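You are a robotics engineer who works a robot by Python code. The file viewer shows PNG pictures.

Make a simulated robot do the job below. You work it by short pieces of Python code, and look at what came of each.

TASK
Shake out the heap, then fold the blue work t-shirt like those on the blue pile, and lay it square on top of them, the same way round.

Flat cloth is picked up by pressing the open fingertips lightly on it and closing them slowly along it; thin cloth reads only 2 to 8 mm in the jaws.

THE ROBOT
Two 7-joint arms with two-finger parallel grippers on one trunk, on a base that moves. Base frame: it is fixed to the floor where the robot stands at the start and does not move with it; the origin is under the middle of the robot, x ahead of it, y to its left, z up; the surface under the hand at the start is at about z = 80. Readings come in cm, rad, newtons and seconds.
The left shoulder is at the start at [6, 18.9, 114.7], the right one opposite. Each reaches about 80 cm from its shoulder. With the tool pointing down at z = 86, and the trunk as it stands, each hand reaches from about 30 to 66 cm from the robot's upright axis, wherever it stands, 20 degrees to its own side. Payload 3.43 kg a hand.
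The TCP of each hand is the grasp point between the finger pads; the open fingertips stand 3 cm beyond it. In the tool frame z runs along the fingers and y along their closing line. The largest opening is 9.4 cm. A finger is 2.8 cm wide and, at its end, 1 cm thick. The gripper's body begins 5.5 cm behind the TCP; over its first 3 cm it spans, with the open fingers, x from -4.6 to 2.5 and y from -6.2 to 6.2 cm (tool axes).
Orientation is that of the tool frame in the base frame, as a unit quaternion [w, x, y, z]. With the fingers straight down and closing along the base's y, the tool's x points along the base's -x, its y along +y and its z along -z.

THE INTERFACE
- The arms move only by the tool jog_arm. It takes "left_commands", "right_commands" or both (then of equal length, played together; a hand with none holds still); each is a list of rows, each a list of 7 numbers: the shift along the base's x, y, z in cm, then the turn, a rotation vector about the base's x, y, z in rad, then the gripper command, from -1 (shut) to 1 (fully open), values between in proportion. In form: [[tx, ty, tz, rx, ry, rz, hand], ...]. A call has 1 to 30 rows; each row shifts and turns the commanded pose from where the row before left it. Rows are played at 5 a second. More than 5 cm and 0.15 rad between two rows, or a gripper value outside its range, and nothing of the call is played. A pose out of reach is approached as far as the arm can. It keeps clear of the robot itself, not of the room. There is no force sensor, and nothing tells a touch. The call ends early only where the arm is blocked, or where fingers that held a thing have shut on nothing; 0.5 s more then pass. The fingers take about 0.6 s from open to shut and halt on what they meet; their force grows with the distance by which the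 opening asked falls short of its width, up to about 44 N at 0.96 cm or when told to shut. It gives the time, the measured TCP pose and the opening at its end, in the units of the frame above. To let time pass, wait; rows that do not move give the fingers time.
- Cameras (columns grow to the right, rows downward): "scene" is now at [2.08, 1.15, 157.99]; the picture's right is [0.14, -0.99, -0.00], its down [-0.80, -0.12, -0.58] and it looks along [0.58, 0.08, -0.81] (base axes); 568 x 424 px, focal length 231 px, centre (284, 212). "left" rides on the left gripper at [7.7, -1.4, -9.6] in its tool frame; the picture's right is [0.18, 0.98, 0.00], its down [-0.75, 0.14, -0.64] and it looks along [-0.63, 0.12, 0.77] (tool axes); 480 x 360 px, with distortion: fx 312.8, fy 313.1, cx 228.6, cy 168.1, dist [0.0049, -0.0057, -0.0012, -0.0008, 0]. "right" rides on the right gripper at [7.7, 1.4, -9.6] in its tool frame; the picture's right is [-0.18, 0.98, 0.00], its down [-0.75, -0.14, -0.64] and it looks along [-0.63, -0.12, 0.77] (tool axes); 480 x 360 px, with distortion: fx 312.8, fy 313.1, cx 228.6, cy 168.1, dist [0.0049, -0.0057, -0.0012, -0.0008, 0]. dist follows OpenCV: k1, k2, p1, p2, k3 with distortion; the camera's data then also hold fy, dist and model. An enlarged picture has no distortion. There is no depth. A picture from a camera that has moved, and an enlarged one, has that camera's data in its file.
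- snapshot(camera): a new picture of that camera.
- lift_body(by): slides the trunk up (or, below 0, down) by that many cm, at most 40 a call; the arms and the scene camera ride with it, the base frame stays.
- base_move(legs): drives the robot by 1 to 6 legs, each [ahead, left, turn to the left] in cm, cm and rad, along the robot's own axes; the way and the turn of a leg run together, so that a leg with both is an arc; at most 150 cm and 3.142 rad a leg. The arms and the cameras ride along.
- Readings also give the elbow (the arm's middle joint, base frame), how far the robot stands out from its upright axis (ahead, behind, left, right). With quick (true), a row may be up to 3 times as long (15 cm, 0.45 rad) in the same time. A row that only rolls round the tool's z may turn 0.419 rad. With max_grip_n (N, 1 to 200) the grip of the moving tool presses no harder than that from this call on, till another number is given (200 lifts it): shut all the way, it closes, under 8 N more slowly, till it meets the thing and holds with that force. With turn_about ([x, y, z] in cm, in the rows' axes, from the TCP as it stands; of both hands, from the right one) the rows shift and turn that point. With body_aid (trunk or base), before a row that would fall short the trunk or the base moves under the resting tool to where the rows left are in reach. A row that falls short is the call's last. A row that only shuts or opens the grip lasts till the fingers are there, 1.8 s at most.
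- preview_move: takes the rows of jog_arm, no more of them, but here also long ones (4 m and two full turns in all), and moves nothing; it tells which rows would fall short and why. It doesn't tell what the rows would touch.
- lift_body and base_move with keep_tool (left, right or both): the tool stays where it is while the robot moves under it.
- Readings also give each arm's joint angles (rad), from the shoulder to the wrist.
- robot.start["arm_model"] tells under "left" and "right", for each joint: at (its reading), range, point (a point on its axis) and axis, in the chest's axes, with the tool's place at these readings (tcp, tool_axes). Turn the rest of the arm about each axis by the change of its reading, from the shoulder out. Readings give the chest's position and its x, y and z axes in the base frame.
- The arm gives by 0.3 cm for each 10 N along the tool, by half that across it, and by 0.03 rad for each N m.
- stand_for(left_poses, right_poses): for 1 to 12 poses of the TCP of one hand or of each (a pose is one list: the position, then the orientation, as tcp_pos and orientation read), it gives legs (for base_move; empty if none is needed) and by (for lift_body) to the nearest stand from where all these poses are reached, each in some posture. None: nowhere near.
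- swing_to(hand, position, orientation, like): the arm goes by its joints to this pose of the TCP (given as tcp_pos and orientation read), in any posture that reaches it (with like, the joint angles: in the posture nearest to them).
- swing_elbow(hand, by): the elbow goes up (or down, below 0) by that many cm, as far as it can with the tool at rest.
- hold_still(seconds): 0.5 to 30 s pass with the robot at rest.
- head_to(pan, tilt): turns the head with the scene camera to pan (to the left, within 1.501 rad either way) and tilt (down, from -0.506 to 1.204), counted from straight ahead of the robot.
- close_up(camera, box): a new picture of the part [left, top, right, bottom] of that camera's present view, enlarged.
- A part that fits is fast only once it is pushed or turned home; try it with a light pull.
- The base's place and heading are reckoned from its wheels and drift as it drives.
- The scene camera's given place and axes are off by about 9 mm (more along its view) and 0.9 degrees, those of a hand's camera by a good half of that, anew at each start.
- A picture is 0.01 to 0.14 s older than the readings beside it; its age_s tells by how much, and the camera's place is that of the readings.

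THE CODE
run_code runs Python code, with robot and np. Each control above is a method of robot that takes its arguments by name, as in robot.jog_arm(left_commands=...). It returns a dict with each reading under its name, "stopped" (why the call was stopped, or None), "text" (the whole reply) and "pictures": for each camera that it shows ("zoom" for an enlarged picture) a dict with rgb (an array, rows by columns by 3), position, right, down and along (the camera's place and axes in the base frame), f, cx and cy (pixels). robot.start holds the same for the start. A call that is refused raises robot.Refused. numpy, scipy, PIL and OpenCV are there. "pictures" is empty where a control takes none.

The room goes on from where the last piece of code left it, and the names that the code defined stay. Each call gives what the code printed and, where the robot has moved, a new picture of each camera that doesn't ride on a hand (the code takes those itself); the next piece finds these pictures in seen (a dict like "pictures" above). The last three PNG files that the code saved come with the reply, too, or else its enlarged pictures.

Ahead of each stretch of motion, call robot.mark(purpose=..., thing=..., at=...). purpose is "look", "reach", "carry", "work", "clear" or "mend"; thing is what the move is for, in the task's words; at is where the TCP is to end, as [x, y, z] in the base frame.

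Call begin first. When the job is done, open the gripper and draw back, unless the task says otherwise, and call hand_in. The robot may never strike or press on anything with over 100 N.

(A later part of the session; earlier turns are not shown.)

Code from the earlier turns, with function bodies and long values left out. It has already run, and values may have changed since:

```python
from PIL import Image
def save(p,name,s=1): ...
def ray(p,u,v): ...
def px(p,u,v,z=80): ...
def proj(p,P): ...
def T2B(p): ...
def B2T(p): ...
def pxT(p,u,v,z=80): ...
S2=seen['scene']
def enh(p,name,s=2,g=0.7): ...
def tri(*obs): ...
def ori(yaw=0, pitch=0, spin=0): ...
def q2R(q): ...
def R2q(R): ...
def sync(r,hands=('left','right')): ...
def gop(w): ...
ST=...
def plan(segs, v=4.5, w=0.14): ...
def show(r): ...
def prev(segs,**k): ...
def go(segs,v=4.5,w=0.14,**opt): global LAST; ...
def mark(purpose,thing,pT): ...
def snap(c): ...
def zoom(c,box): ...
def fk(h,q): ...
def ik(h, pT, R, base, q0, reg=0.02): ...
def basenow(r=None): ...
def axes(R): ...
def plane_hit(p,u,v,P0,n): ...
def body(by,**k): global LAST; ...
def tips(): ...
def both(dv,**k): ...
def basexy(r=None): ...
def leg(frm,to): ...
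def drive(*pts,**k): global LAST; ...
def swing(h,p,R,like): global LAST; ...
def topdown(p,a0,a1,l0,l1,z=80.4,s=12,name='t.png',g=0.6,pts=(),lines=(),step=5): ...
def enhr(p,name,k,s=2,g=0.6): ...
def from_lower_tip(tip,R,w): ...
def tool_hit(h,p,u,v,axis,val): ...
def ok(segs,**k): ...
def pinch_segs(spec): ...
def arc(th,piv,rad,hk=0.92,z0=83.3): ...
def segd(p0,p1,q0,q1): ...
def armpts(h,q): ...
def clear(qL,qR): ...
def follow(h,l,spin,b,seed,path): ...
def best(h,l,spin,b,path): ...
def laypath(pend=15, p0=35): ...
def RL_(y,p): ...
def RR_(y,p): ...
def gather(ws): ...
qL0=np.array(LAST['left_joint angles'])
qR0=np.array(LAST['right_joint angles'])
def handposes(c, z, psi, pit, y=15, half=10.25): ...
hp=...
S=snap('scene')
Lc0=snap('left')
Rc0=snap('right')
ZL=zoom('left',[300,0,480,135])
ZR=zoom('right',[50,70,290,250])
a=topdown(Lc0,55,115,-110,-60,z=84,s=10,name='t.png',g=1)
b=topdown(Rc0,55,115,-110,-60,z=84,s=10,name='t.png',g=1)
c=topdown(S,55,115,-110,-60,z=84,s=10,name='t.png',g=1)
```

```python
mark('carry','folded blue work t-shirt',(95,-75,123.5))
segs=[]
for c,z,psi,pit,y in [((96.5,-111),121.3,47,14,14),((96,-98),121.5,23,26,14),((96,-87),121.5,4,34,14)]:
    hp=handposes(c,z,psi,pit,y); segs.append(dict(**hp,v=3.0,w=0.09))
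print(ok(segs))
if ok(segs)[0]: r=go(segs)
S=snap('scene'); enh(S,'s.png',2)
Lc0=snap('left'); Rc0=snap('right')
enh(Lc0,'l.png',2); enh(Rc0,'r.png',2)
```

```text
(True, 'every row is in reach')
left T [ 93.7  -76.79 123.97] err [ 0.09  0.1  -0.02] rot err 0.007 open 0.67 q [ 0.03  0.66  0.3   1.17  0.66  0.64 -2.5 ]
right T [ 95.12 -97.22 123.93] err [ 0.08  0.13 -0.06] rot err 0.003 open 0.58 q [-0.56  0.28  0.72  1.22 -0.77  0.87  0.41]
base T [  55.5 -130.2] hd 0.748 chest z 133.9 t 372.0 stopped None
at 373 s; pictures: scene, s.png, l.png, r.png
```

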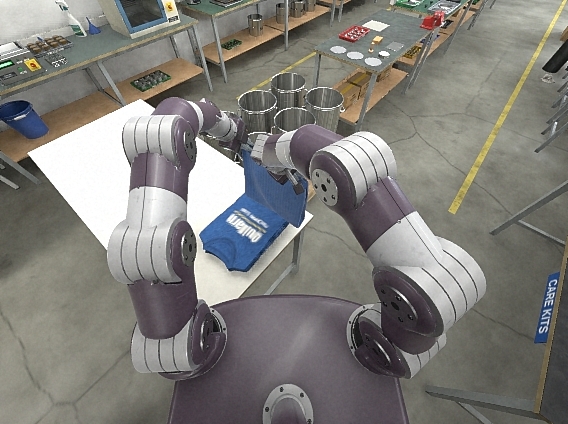

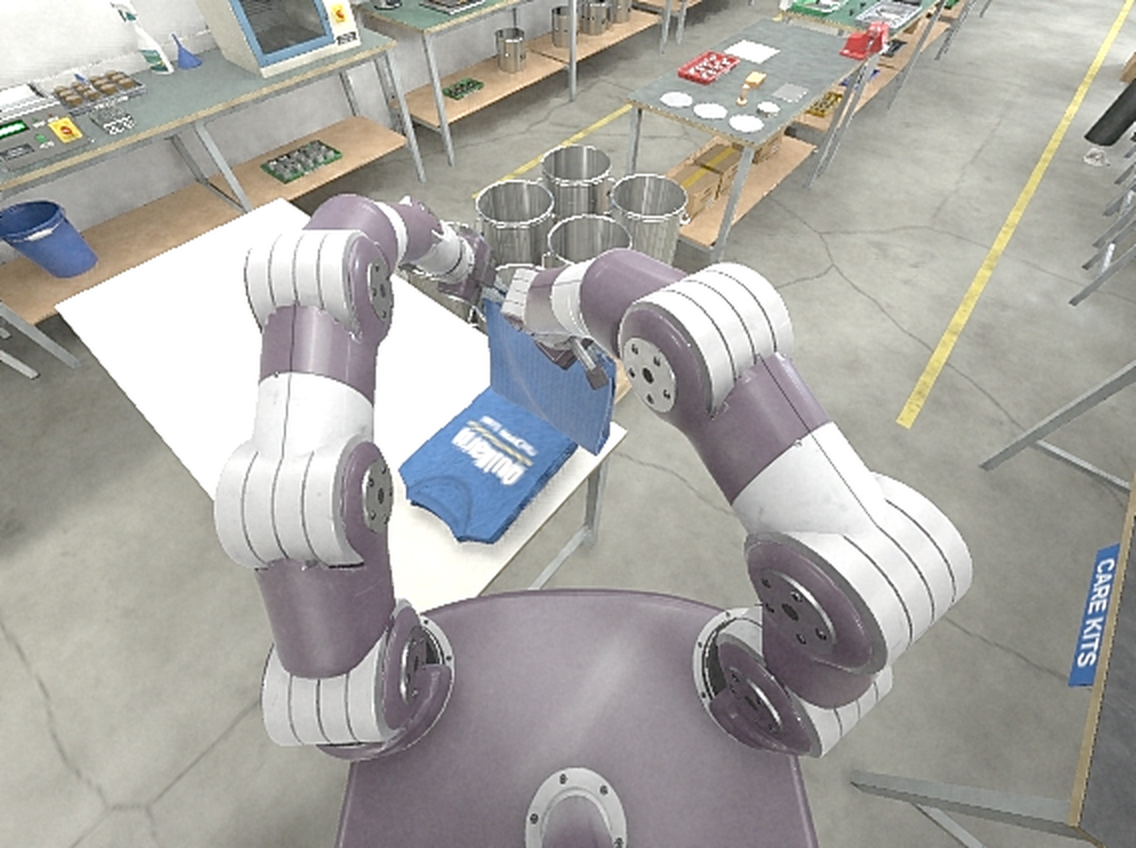

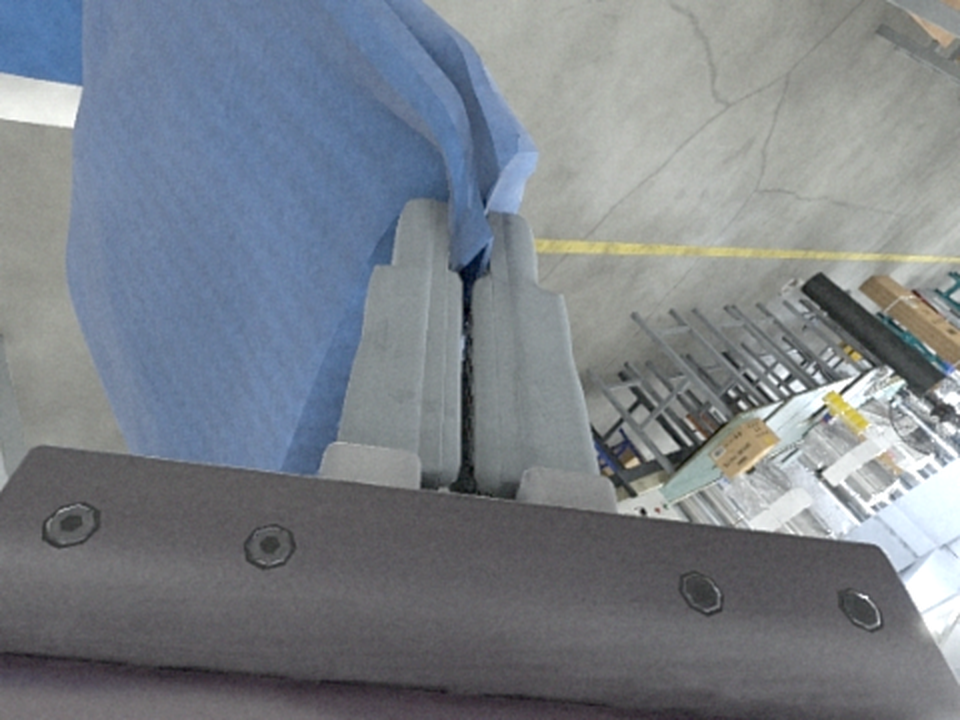

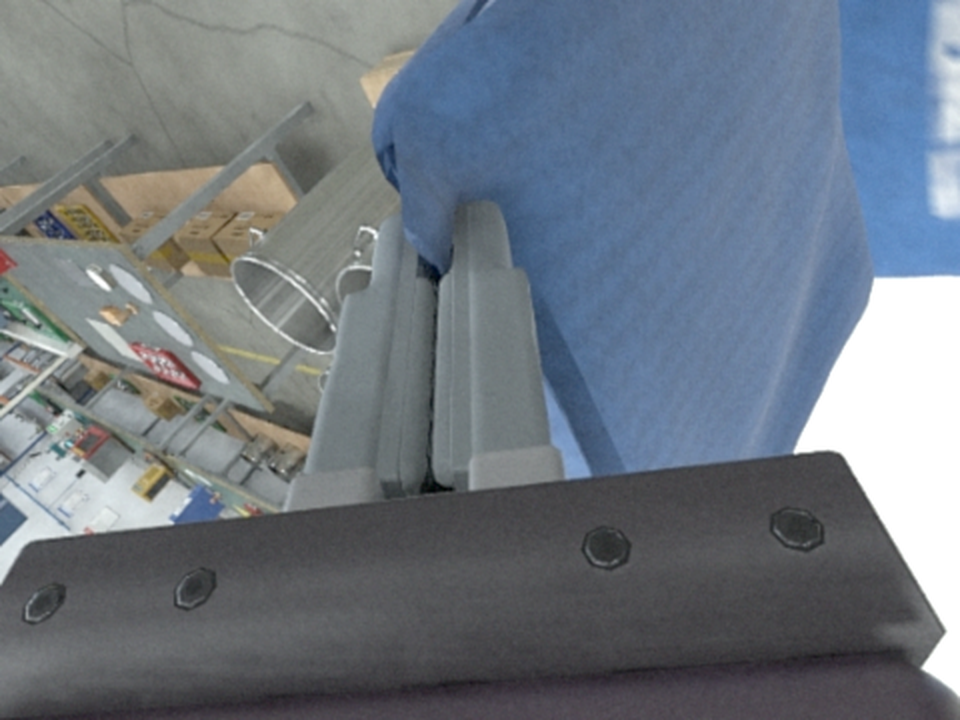

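```python
Zp=zoom('scene',[190,170,330,275]); enh(Zp,'z.png',2,g=0.8)
topdown(Zp,55,115,-108,-55,z=85,s=14,name='t.png',g=0.8)
print('table corner',pxT(S,627/2,429/2,80))
print('L pile right edge',[pxT(Lc0,u/2,v/2,80.5).round(1) for u,v in [(2,73),(80,85)]],'table edge',[pxT(Lc0,u/2,v/2,80).round(1) for u,v in [(2,120),(72,127)]])
print('R pile left edge',[pxT(Rc0,u/2,v/2,85).round(1) for u,v in [(877,276),(958,275)]])
```

```text
table corner [113.42718105 -96.50404049  80.        ]
L pile right edge [array([ 93. , -95.6,  80.5]), array([ 97.7, -95.4,  80.5])] table edge [array([ 93.3, -99.5,  80. ]), array([ 97.7, -99.2,  80. ])]
R pile left edge [array([ 92.4, -64.2,  85. ]), array([ 87.4, -64.9,  85. ])]
at 373 s; pictures: z.png, t.png
```

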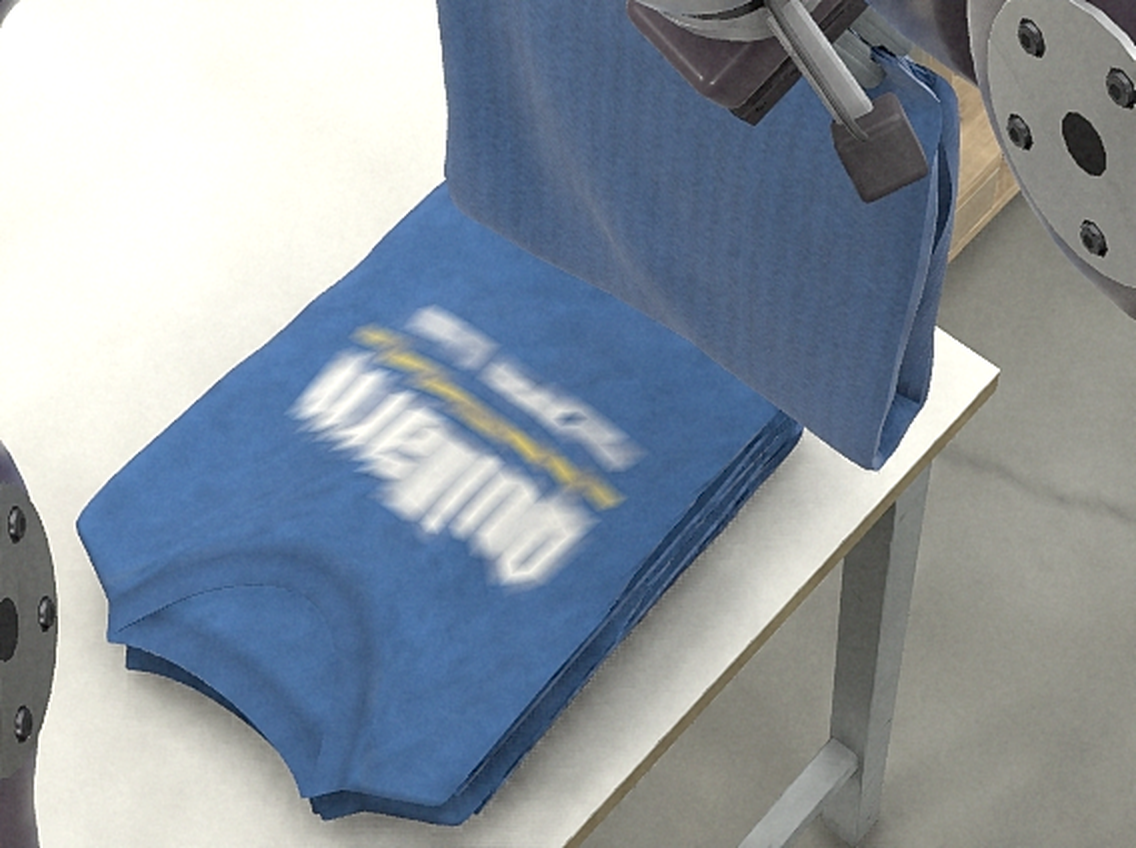

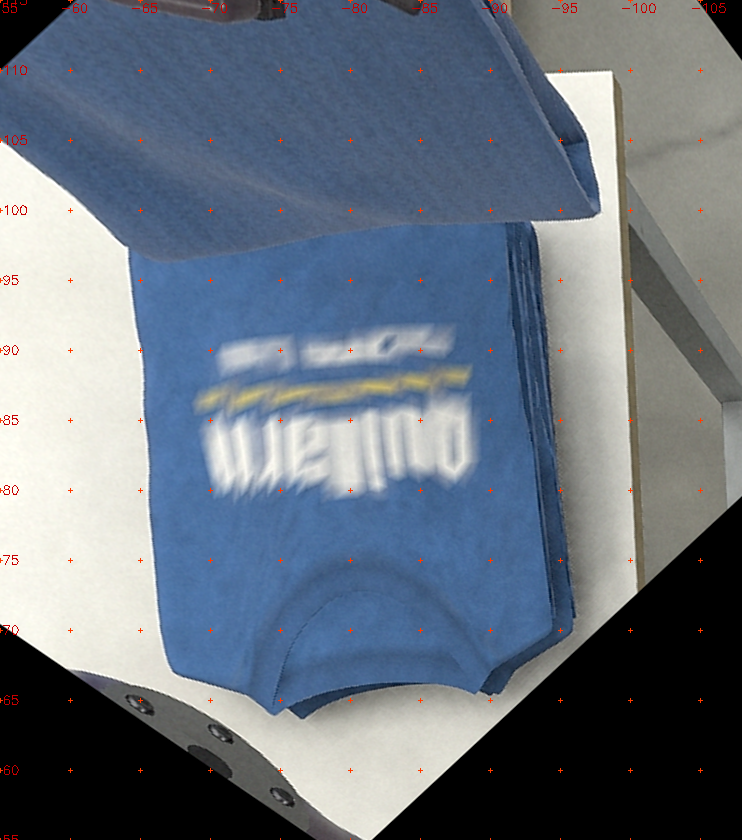

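```python
print('text left end',tri((ZR,312/2,606/2),(Rc0,942/2,215/2),(Zp,420/2,315/2)), tri((ZR,312/2,606/2),(Rc0,942/2,215/2)), tri((Rc0,942/2,215/2),(Zp,420/2,315/2)))
print('text logo',tri((ZL,878/2,55/2),(Zp,570/2,420/2)))
print('far right corner',tri((ZL,445/2,395/2),(ZR,345/2,330/2)))
print('packet low left',tri((Rc0,872/2,290/2),(Zp,448/2,192/2)))
for z in (88,89,90,91,92): print(z,pxT(Zp,448/2,192/2,z).round(1),pxT(Zp,874/2,470/2,z).round(1),pxT(Zp,920/2,400/2,z+2).round(1))
for h,t in zip(('left','right'),tips()): print(h,t.round(1),proj(Zp,T2B(t))*2)
for z in (84,85,86): print(z,[pxT(Zp,u/2,v/2,z).round(1).tolist() for u,v in [(108,640),(303,797),(77,525),(445,803),(445,182),(785,412)]])
print([pxT(Zp,u/2,v/2,81.2).round(1).tolist() for u,v in [(126,668),(325,820),(460,825),(803,432)]])
```

```text
text left end (array([ 89. , -71.1,  85.6]), array([0.21, 0.25, 0.16])) (array([ 88.8, -70.5,  85. ]), array([0.14, 0.14])) (array([ 88.8, -71.7,  86.7]), array([0.07, 0.07]))
text logo (array([ 89.3, -84. ,  87.3]), array([0.26, 0.26]))
far right corner (array([100. , -90.9,  85.1]), array([0.05, 0.05]))
packet low left (array([ 91.5, -73.4,  96.8]), array([0.2, 0.2]))
88 [ 95.5 -67.1  88. ] [ 98.4 -98.7  88. ] [102.5 -98.3  90. ]
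89 [ 95.  -67.8  89. ] [ 97.9 -99.   89. ] [102.  -98.7  91. ]
90 [ 94.6 -68.4  90. ] [ 97.5 -99.4  90. ] [101.5 -99.   92. ]
91 [ 94.2 -69.1  91. ] [ 97.  -99.7  91. ] [100.9 -99.4  93. ]
92 [ 93.7 -69.8  92. ] [  96.5 -100.    92. ] [100.4 -99.7  94. ]
left [ 95.3 -76.8 121.5] [ 487.07439057 -163.94520903]
right [ 96.7 -97.2 121.5] [861.22066435  55.93984071]
84 [[64.1, -73.9, 84.0], [65.6, -88.5, 84.0], [67.1, -66.8, 84.0], [70.4, -94.1, 84.0], [97.6, -63.5, 84.0], [99.7, -91.0, 84.0]]
85 [[64.0, -74.5, 85.0], [65.5, -88.9, 85.0], [67.0, -67.5, 85.0], [70.2, -94.4, 85.0], [97.2, -64.2, 85.0], [99.2, -91.4, 85.0]]
86 [[63.9, -75.1, 86.0], [65.4, -89.3, 86.0], [66.9, -68.2, 86.0], [70.1, -94.8, 86.0], [96.7, -64.9, 86.0], [98.7, -91.8, 86.0]]
[[63.9, -74.3, 81.2], [65.9, -89.1, 81.2], [70.5, -94.5, 81.2], [100.7, -91.5, 81.2]]
at 373 s; pictures: none, as the robot has not moved
```

```python
PSI=6.0; O=np.array([64.1,-81.5]); fP=np.array([np.cos(np.radians(PSI)),np.sin(np.radians(PSI))]); sP=np.array([-fP[1],fP[0]])
def P(x,s=-0.4): return O+x*fP+s*sP
lay=[(33.3,116,34,14),(33.3,113.5,34,14),(30,110.5,32,15),(24,105,29,16),(17,98,25,18),(11.5,91.5,21,20),(8.3,87.8,18,20),(7.3,86.5,18,20)]
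e1=pxT(Zp,998/2,371/2,80); e2=pxT(Zp,565/2,846/2,80); print(e1,e2,'near corner',e1+(e2-e1)/np.linalg.norm(e2-e1)*77)
print('far leg',pxT(Zp,905/2,470/2,74), pxT(Zp,850/2,835/2,0))
qL0=np.array(LAST['left_joint angles']); qR0=np.array(LAST['right_joint angles'])
for bs in [(55.5,-130.2,42.8,134),(56,-124.5,42.8,134),(54,-125,42.8,130)]:
    b=(bs[0],bs[1],np.radians(bs[2]),bs[3]); print(bs)
    qL,qR=qL0.copy(),qR0.copy()
    for x,z,pit,y in lay:
        hp=handposes(P(x),z,PSI,pit,y)
        qL,eL=ik('left',hp['left'][0],hp['left'][1],b,qL); qR,eR=ik('right',hp['right'][0],hp['right'][1],b,qR)
        print('  ',x,z,'e %.1f %.1f'%(eL,eR),'clr %.0f'%clear(qL,qR),qL.round(2),qR.round(2))
def laysegs(pts,off=(0,0),**k): return [dict(**handposes(P(x)-np.array(off),z,PSI,pit,y),**k) for x,z,pit,y in pts]
print(ok(laysegs(lay))); print(ok(laysegs(lay,(0.5,5.7))))
```

```text
[112.6747738  -96.96866779  80.        ] [ 73.71067853 -98.99110206  80.        ] near corner [  35.77828895 -100.95998556   80.        ]
far leg [106.27681714 -95.37400077  74.        ] [107.22100005 -93.82071168   0.        ]
(55.5, -130.2, 42.8, 134)
   33.3 116 e 0.0 0.0 clr 15 [ 0.12  1.07  0.14  0.8   0.59  0.77 -2.45] [-0.58  0.74  0.53  0.87 -0.72  0.92  0.32]
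   33.3 113.5 e 0.0 0.0 clr 16 [ 0.12  1.11  0.16  0.79  0.62  0.73 -2.48] [-0.58  0.79  0.54  0.85 -0.75  0.88  0.36]
   30 110.5 e 0.0 0.0 clr 16 [ 0.16  1.04  0.25  0.89  0.66  0.66 -2.58] [-0.63  0.79  0.59  0.87 -0.73  0.85  0.44]
   24 105 e 0.0 0.0 clr 16 [ 0.23  0.98  0.4   0.99  0.76  0.56 -2.77] [-0.72  0.85  0.65  0.86 -0.71  0.81  0.58]
   17 98 e 0.0 0.0 clr 17 [ 0.31  1.    0.54  1.01  0.84  0.48 -2.95] [-0.83  0.99  0.67  0.8  -0.66  0.76  0.72]
   11.5 91.5 e 0.0 0.0 clr 18 [ 0.39  1.08  0.66  0.89  0.81  0.44 -2.98] [-0.91  1.19  0.61  0.69 -0.57  0.73  0.78]
   8.3 87.8 e 0.0 0.0 clr 18 [ 0.43  1.17  0.65  0.86  0.75  0.41 -2.98] [-0.96  1.33  0.55  0.62 -0.49  0.71  0.76]
   7.3 86.5 e 0.0 0.0 clr 18 [ 0.45  1.18  0.74  0.76  0.74  0.42 -2.98] [-0.98  1.39  0.52  0.58 -0.48  0.72  0.78]
(56, -124.5, 42.8, 134)
   33.3 116 e 0.0 0.0 clr 17 [ 0.06  0.82  0.32  1.06  0.71  0.59 -2.55] [-0.56  0.48  0.72  1.09 -0.82  0.8   0.44]
   33.3 113.5 e 0.0 0.0 clr 17 [ 0.06  0.86  0.34  1.04  0.75  0.56 -2.61] [-0.56  0.52  0.75  1.07 -0.85  0.77  0.49]
   30 110.5 e 0.0 0.0 clr 17 [ 0.09  0.81  0.43  1.1   0.82  0.51 -2.71] [-0.61  0.53  0.8   1.07 -0.84  0.74  0.58]
   24 105 e 0.0 0.0 clr 18 [ 0.16  0.75  0.62  1.14  0.96  0.44 -2.94] [-0.72  0.6   0.87  1.05 -0.83  0.7   0.74]
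   17 98 e 0.0 0.0 clr 18 [ 0.26  0.68  1.05  0.86  0.92  0.43 -2.98] [-0.85  0.75  0.9   0.96 -0.78  0.64  0.89]
   11.5 91.5 e 0.0 0.0 clr 18 [ 0.34  0.78  1.22  0.67  0.85  0.41 -2.98] [-0.94  0.95  0.87  0.85 -0.7   0.59  0.97]
   8.3 87.8 e 0.0 0.0 clr 18 [ 0.38  0.88  1.22  0.6   0.8   0.38 -2.98] [-0.99  1.09  0.82  0.78 -0.62  0.56  0.95]
   7.3 86.5 e 0.0 0.0 clr 18 [ 0.4   0.91  1.28  0.5   0.78  0.39 -2.98] [-1.01  1.14  0.8   0.75 -0.61  0.57  0.97]
(54, -125, 42.8, 130)
   33.3 116 e 0.0 0.0 clr 17 [ 0.04  0.86  0.21  0.98  0.58  0.69 -2.39] [-0.52  0.47  0.65  1.07 -0.75  0.85  0.31]
   33.3 113.5 e 0.0 0.0 clr 17 [ 0.04  0.89  0.24  0.98  0.62  0.65 -2.43] [-0.52  0.5   0.68  1.06 -0.78  0.81  0.36]
   30 110.5 e 0.0 0.0 clr 17 [ 0.07  0.82  0.33  1.07  0.68  0.58 -2.53] [-0.57  0.5   0.73  1.08 -0.78  0.78  0.46]
   24 105 e 0.0 0.0 clr 17 [ 0.14  0.75  0.5   1.17  0.81  0.49 -2.75] [-0.68  0.53  0.81  1.09 -0.78  0.73  0.62]
   17 98 e 0.0 0.0 clr 18 [ 0.23  0.73  0.7   1.17  0.94  0.41 -2.98] [-0.8   0.65  0.87  1.03 -0.74  0.67  0.8 ]
   11.5 91.5 e 0.0 0.0 clr 18 [ 0.3   0.74  0.98  0.95  0.89  0.38 -2.98] [-0.89  0.82  0.88  0.93 -0.68  0.61  0.89]
   8.3 87.8 e 0.0 0.0 clr 18 [ 0.34  0.81  1.03  0.88  0.83  0.36 -2.98] [-0.94  0.94  0.85  0.87 -0.61  0.57  0.89]
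   7.3 86.5 e 0.0 0.0 clr 18 [ 0.36  0.82  1.12  0.77  0.81  0.37 -2.98] [-0.96  0.99  0.84  0.84 -0.61  0.57  0.91]
(True, 'every row is in reach')
(True, 'every row is in reach')
at 373 s; pictures: scene
```

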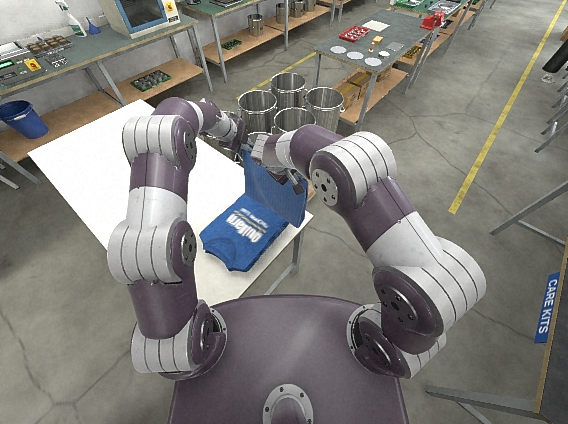

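```python
hp=handposes(P(7.3),86.5,PSI,18,20)
mark('carry','folded blue work t-shirt onto the blue pile',hp['left'][0])
segs=laysegs([(33.0,119.5,34,14),(33.3,115.0,34,14)],v=2.2)
print(ok(segs)); r=go(segs+[dict(n=2)])
Zp=zoom('scene',[190,160,330,265]); enh(Zp,'z.png',2,g=0.8)
Lc0=snap('left'); Rc0=snap('right')
enh({'rgb':np.hstack([Lc0['rgb'],Rc0['rgb']])},'l.png',2)
topdown(Zp,55,115,-108,-55,z=85.5,s=14,name='t.png',g=0.8)
```

```text
(True, 'every row is in reach')
left T [ 94.54 -68.41 117.53] err [ 0.02 -0.01  0.04] rot err 0.005 open 0.67 q [ 0.12  1.07  0.17  0.79  0.61  0.75 -2.47]
right T [ 96.69 -88.76 117.51] err [0.03 0.02 0.02] rot err 0.008 open 0.58 q [-0.58  0.78  0.47  0.92 -0.74  0.9   0.35]
base T [  55.5 -130.2] hd 0.748 chest z 133.9 t 375.9 stopped None
at 376 s; pictures: scene, z.png, l.png, t.png
```

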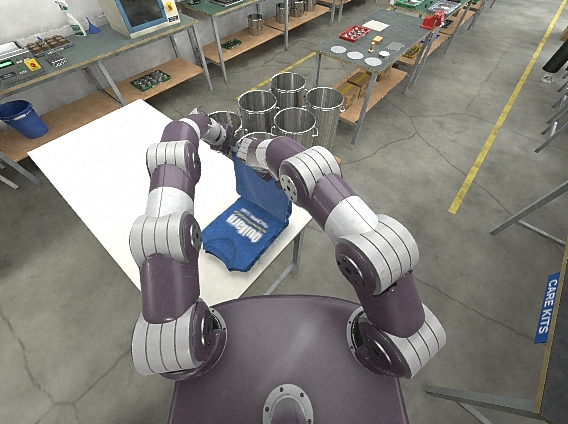

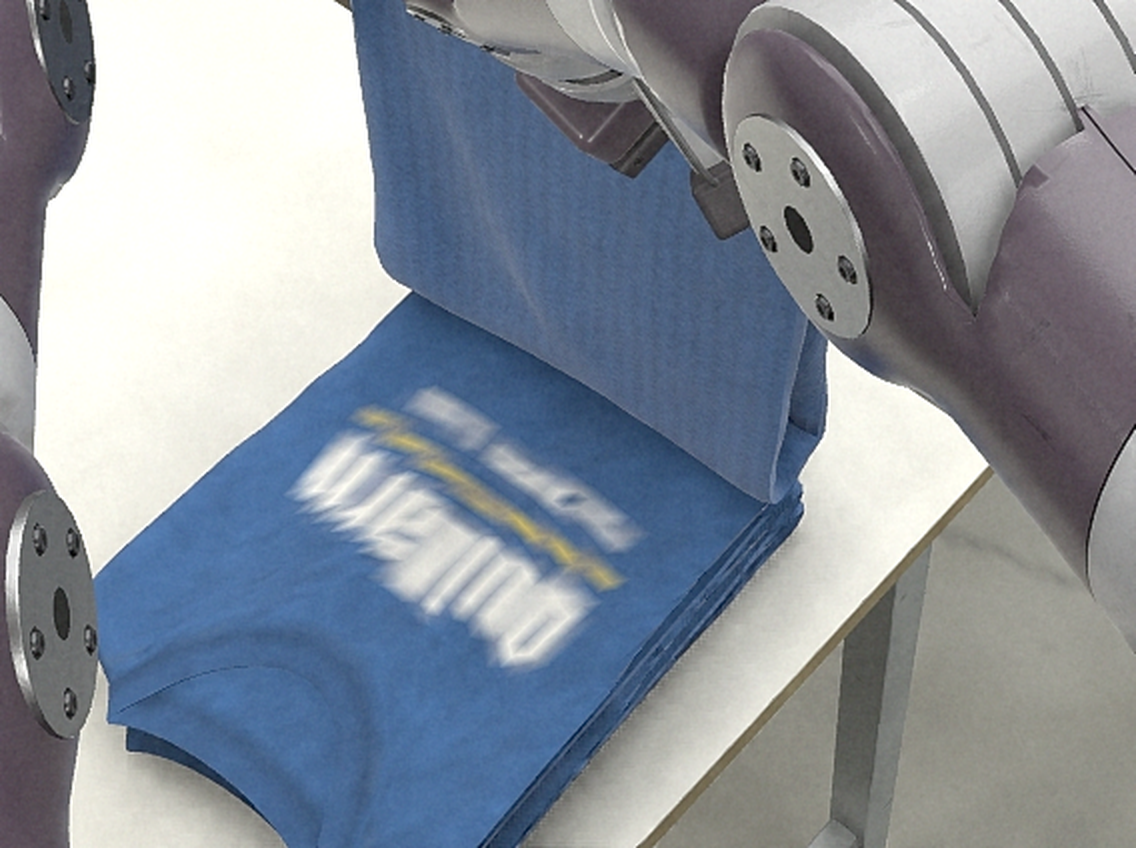

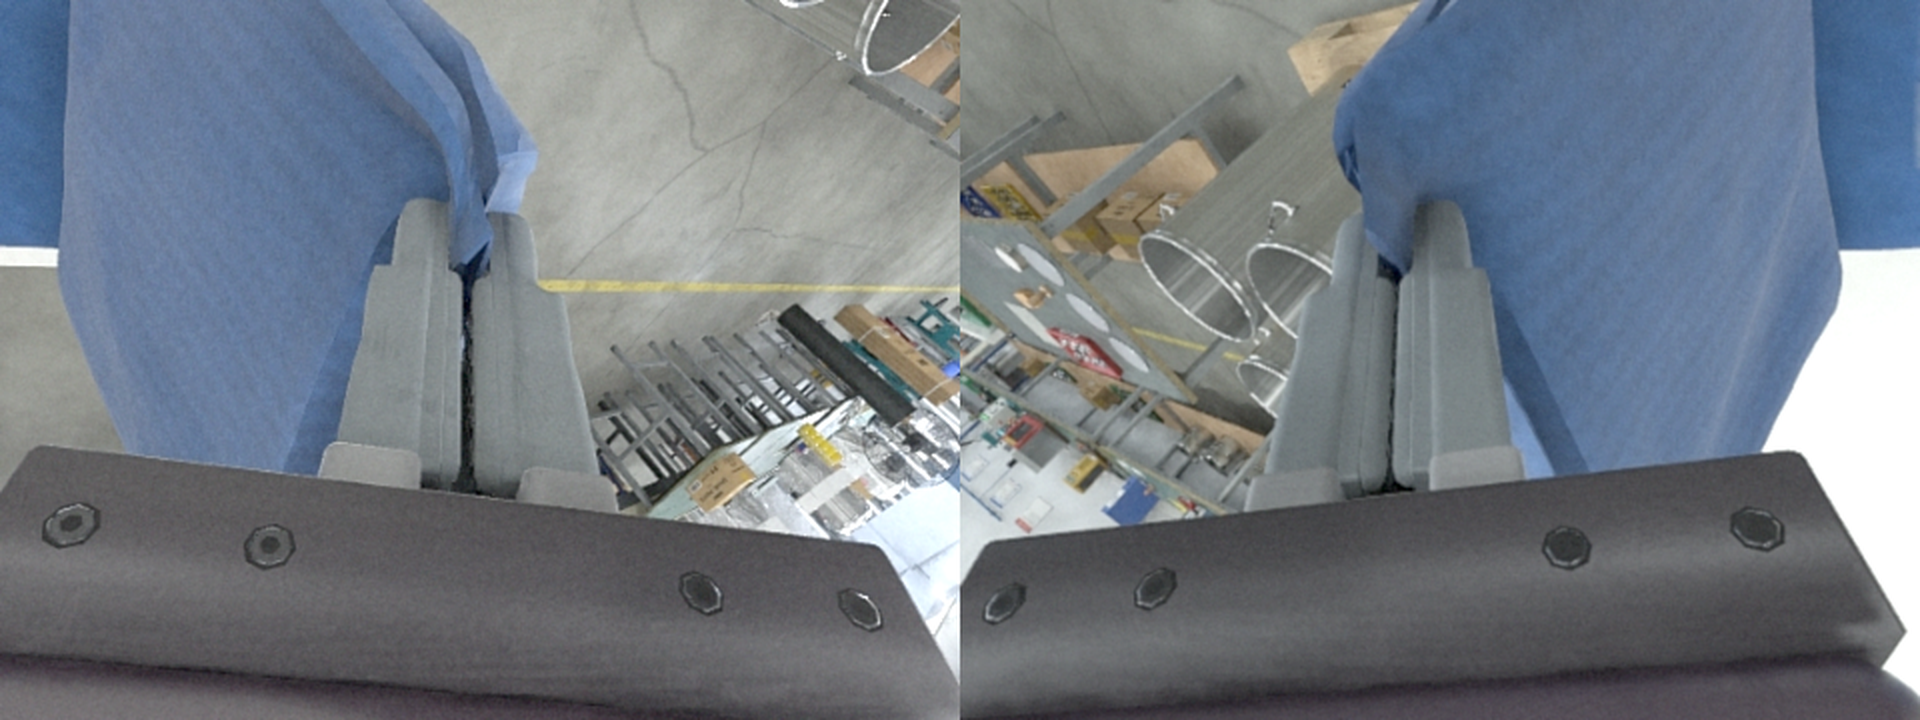

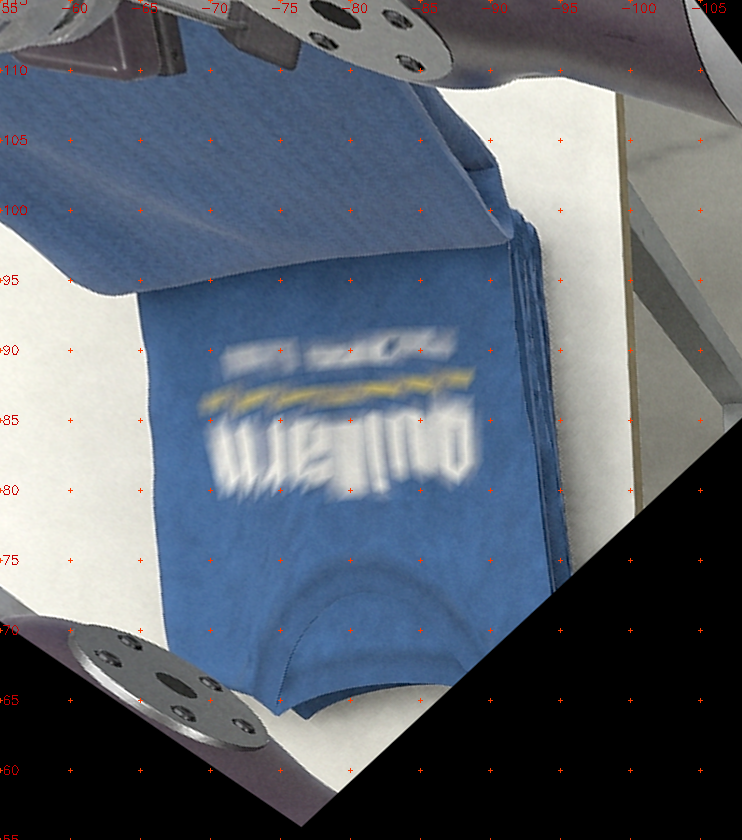

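```python
def laysegs(pts,s=-0.8,**k): return [dict(**handposes(P(x,s),z,PSI,pit,y),**k) for x,z,pit,y in pts]
segs=laysegs([(33.3,113.2,34,14),(30.3,110.0,32,15),(24.5,104.5,29,16),(17.5,97.8,25,18),(12.0,92.0,21,20)],v=2.2)
full=segs+laysegs([(8.3,88.3,18,20),(7.3,86.8,18,20)],v=2.2)
print(ok(full))
if ok(full)[0]: r=go(segs)
Zp=zoom('scene',[190,170,330,275]); enh(Zp,'z.png',2,g=0.8)
Lc0=snap('left'); Rc0=snap('right')
enh({'rgb':np.hstack([Lc0['rgb'],Rc0['rgb']])},'l.png',2)
topdown(Zp,55,115,-108,-55,z=86.5,s=14,name='t.png',g=0.8)
```

```text
(True, 'every row is in reach')
left T [ 73.93 -70.95  94.89] err [-0.05  0.01  0.09] rot err 0.004 open 0.67 q [ 0.37  1.06  0.63  0.96  0.84  0.42 -2.99]
right T [ 76.03 -91.28  94.83] err [-0.09  0.07  0.03] rot err 0.005 open 0.58 q [-0.9   1.15  0.59  0.78 -0.6   0.7   0.8 ]
base T [  55.5 -130.2] hd 0.748 chest z 133.92 t 379.7 stopped None
at 380 s; pictures: scene, z.png, l.png, t.png
```

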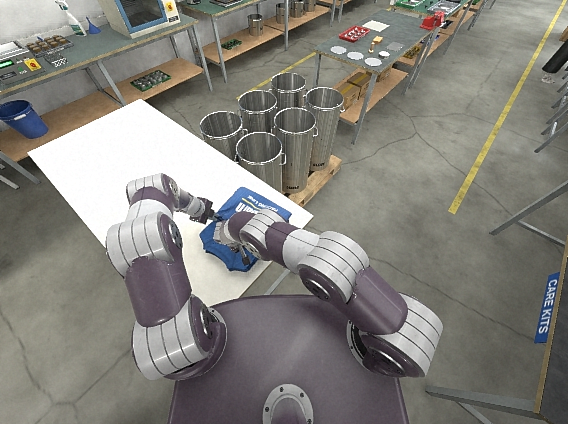

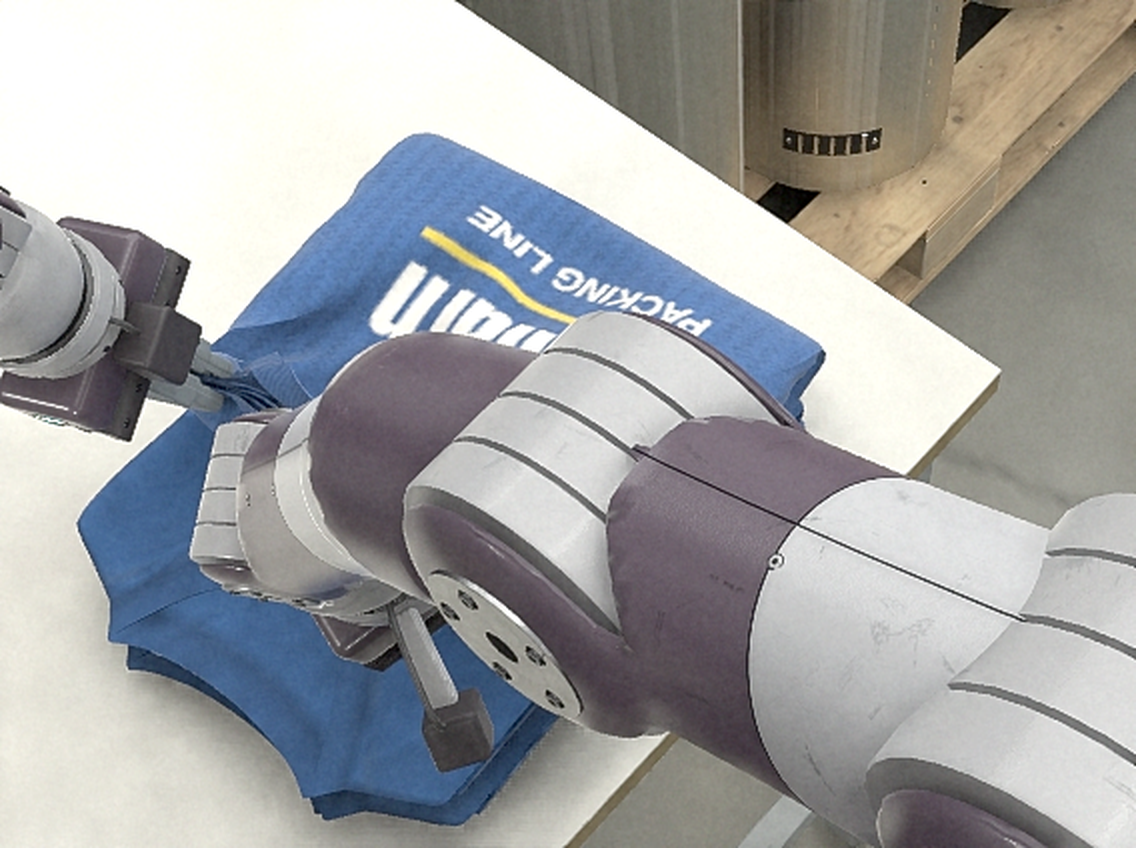

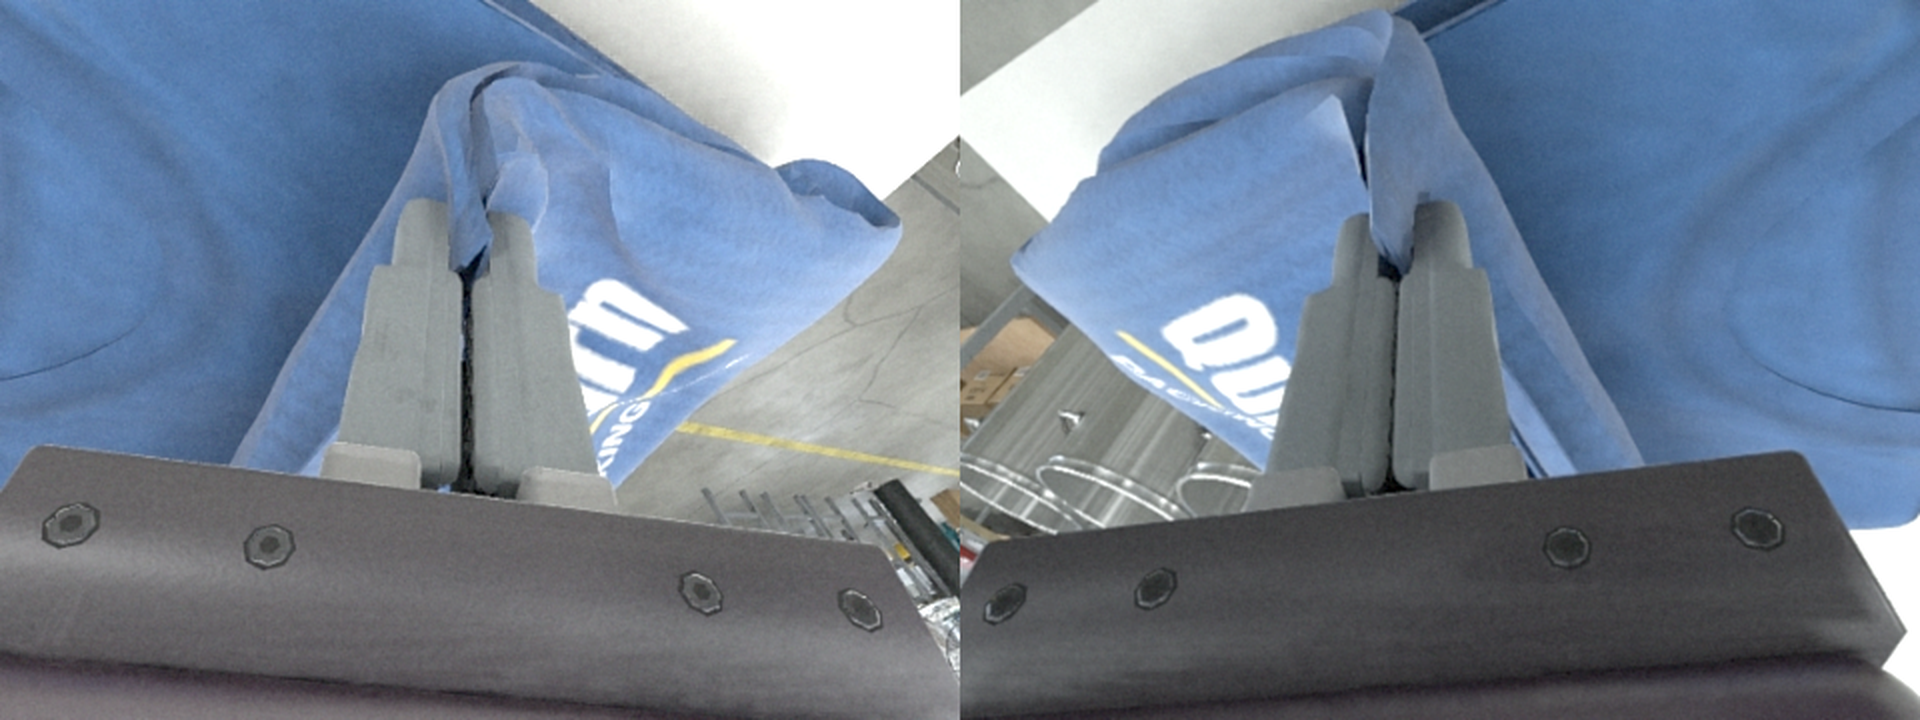

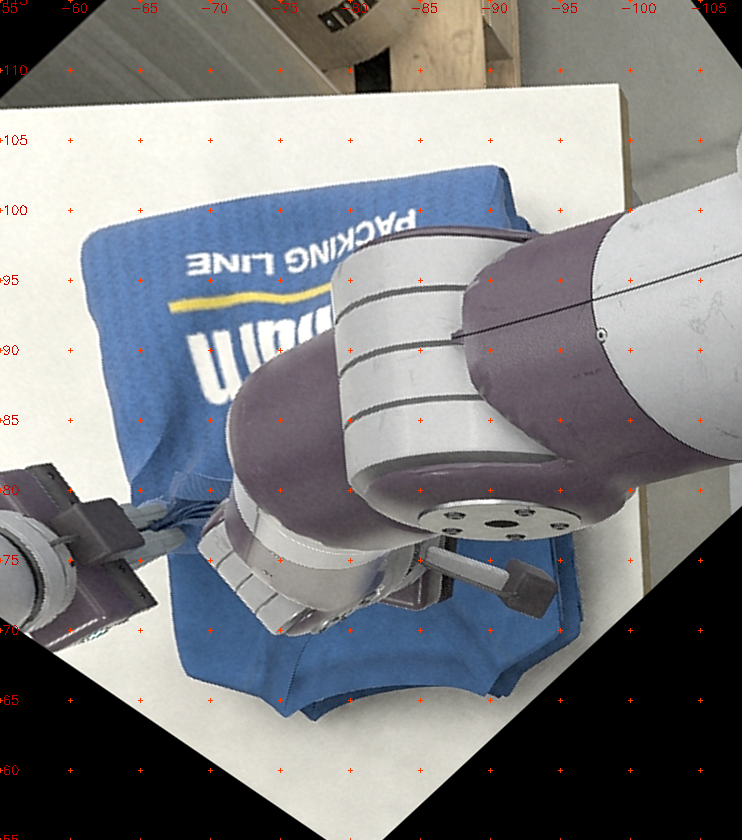

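```python
def XS(p): d=np.array(p[:2])-O; return round(float(d@fP),1),round(float(d@sP),1),float(p[2])
for nm,obs in dict(yellowL=((Lc0,733/2,342/2),(Zp,424/2,233/2)),nTop=((Lc0,590/2,287/2),(Zp,372/2,322/2)),nBot=((Lc0,688/2,322/2),(Zp,411/2,264/2)),foldL=((Lc0,898/2,225/2),(Zp,420/2,135/2)),foldR=((Rc0,52/2,262/2),(Zp,824/2,353/2)),P=((Rc0,155/2,362/2),(Zp,705/2,325/2))).items():
    p,e=tri(*obs); print(nm,p,e,XS(p))
print('pile collar L',tri((Rc0,(1905-960)/2,410/2),(Zp,190/2,592/2)))
# pile features (first close-up, same camera pose and box)
for nm,(u,v) in dict(yellowL=(355,335),yellowR=(622,500),nTop=(292,410),textL=(412,318),textR=(640,458),collarL=(108,640),collarR=(303,797),shL=(77,525),shR=(445,803)).items():
    print('pile',nm,XS(pxT(Zp,u/2,v/2,85.3).round(1)))
print('pile edge L cam',[XS(pxT(Lc0,u/2,v/2,85).round(1)) for u,v in [(490,2),(610,72)]],'R cam',[XS(pxT(Rc0,(u-960)/2,v/2,85).round(1)) for u,v in [(1430,42),(1505,2)]])
```

```text
yellowL [ 90.8 -70.8  91.2] [0.34 0.34] (27.7, 7.9, 91.2)
nTop [ 85.1 -72.2  88.9] [0.72 0.72] (21.9, 7.1, 88.9)
nBot [ 89.2 -71.3  90.2] [0.4 0.4] (26.0, 7.5, 90.2)
foldL [ 96.5 -63.7  89.1] [0.44 0.44] (34.1, 14.3, 89.1)
foldR [102.4 -91.   87.5] [0.21 0.21] (37.1, -13.5, 87.5)
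P [ 98.1 -85.8  89.8] [0.21 0.21] (33.4, -7.8, 89.8)
pile collar L (array([ 67.6, -76.8,  86.8]), array([0.83, 0.83]))
pile yellowL (22.7, 10.0, 85.3)
pile yellowR (23.5, -9.6, 85.3)
pile nTop (16.7, 9.3, 85.3)
pile textL (25.6, 8.2, 85.3)
pile textR (26.2, -8.8, 85.3)
pile collarL (0.5, 6.9, 85.3)
pile collarR (0.5, -7.6, 85.3)
pile shL (4.2, 13.5, 85.3)
pile shR (4.6, -13.6, 85.3)
pile edge L cam [(13.6, 12.9, 85.0), (18.9, 12.9, 85.0)] R cam [(13.0, -13.0, 85.0), (10.5, -13.1, 85.0)]
at 380 s; pictures: none, as the robot has not moved
```

```python
segs=laysegs([(8.6,88.8,19,20),(7.0,87.0,18,20)],s=-0.55,v=1.8)
print(ok(segs))
if ok(segs)[0]: r=go(segs)
Zp=zoom('scene',[190,170,330,275]); enh(Zp,'z.png',2,g=0.8)
Lc0=snap('left'); Rc0=snap('right')
enh({'rgb':np.hstack([Lc0['rgb'],Rc0['rgb']])},'l.png',2)
topdown(Zp,55,115,-108,-55,z=87,s=14,name='t.png',g=0.8)
```

```text
(True, 'every row is in reach')
left T [ 69.22 -71.18  90.16] err [0.1  0.04 0.31] rot err 0.009 open 0.72 q [ 0.45  1.08  0.88  0.68  0.7   0.45 -2.95]
right T [ 71.32 -91.57  90.19] err [0.05 0.04 0.34] rot err 0.009 open 0.6 q [-0.98  1.33  0.52  0.66 -0.51  0.71  0.81]
base T [  55.5 -130.2] hd 0.748 chest z 133.49 t 381.7 stopped None
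at 384 s; pictures: scene, z.png, l.png, t.png
```

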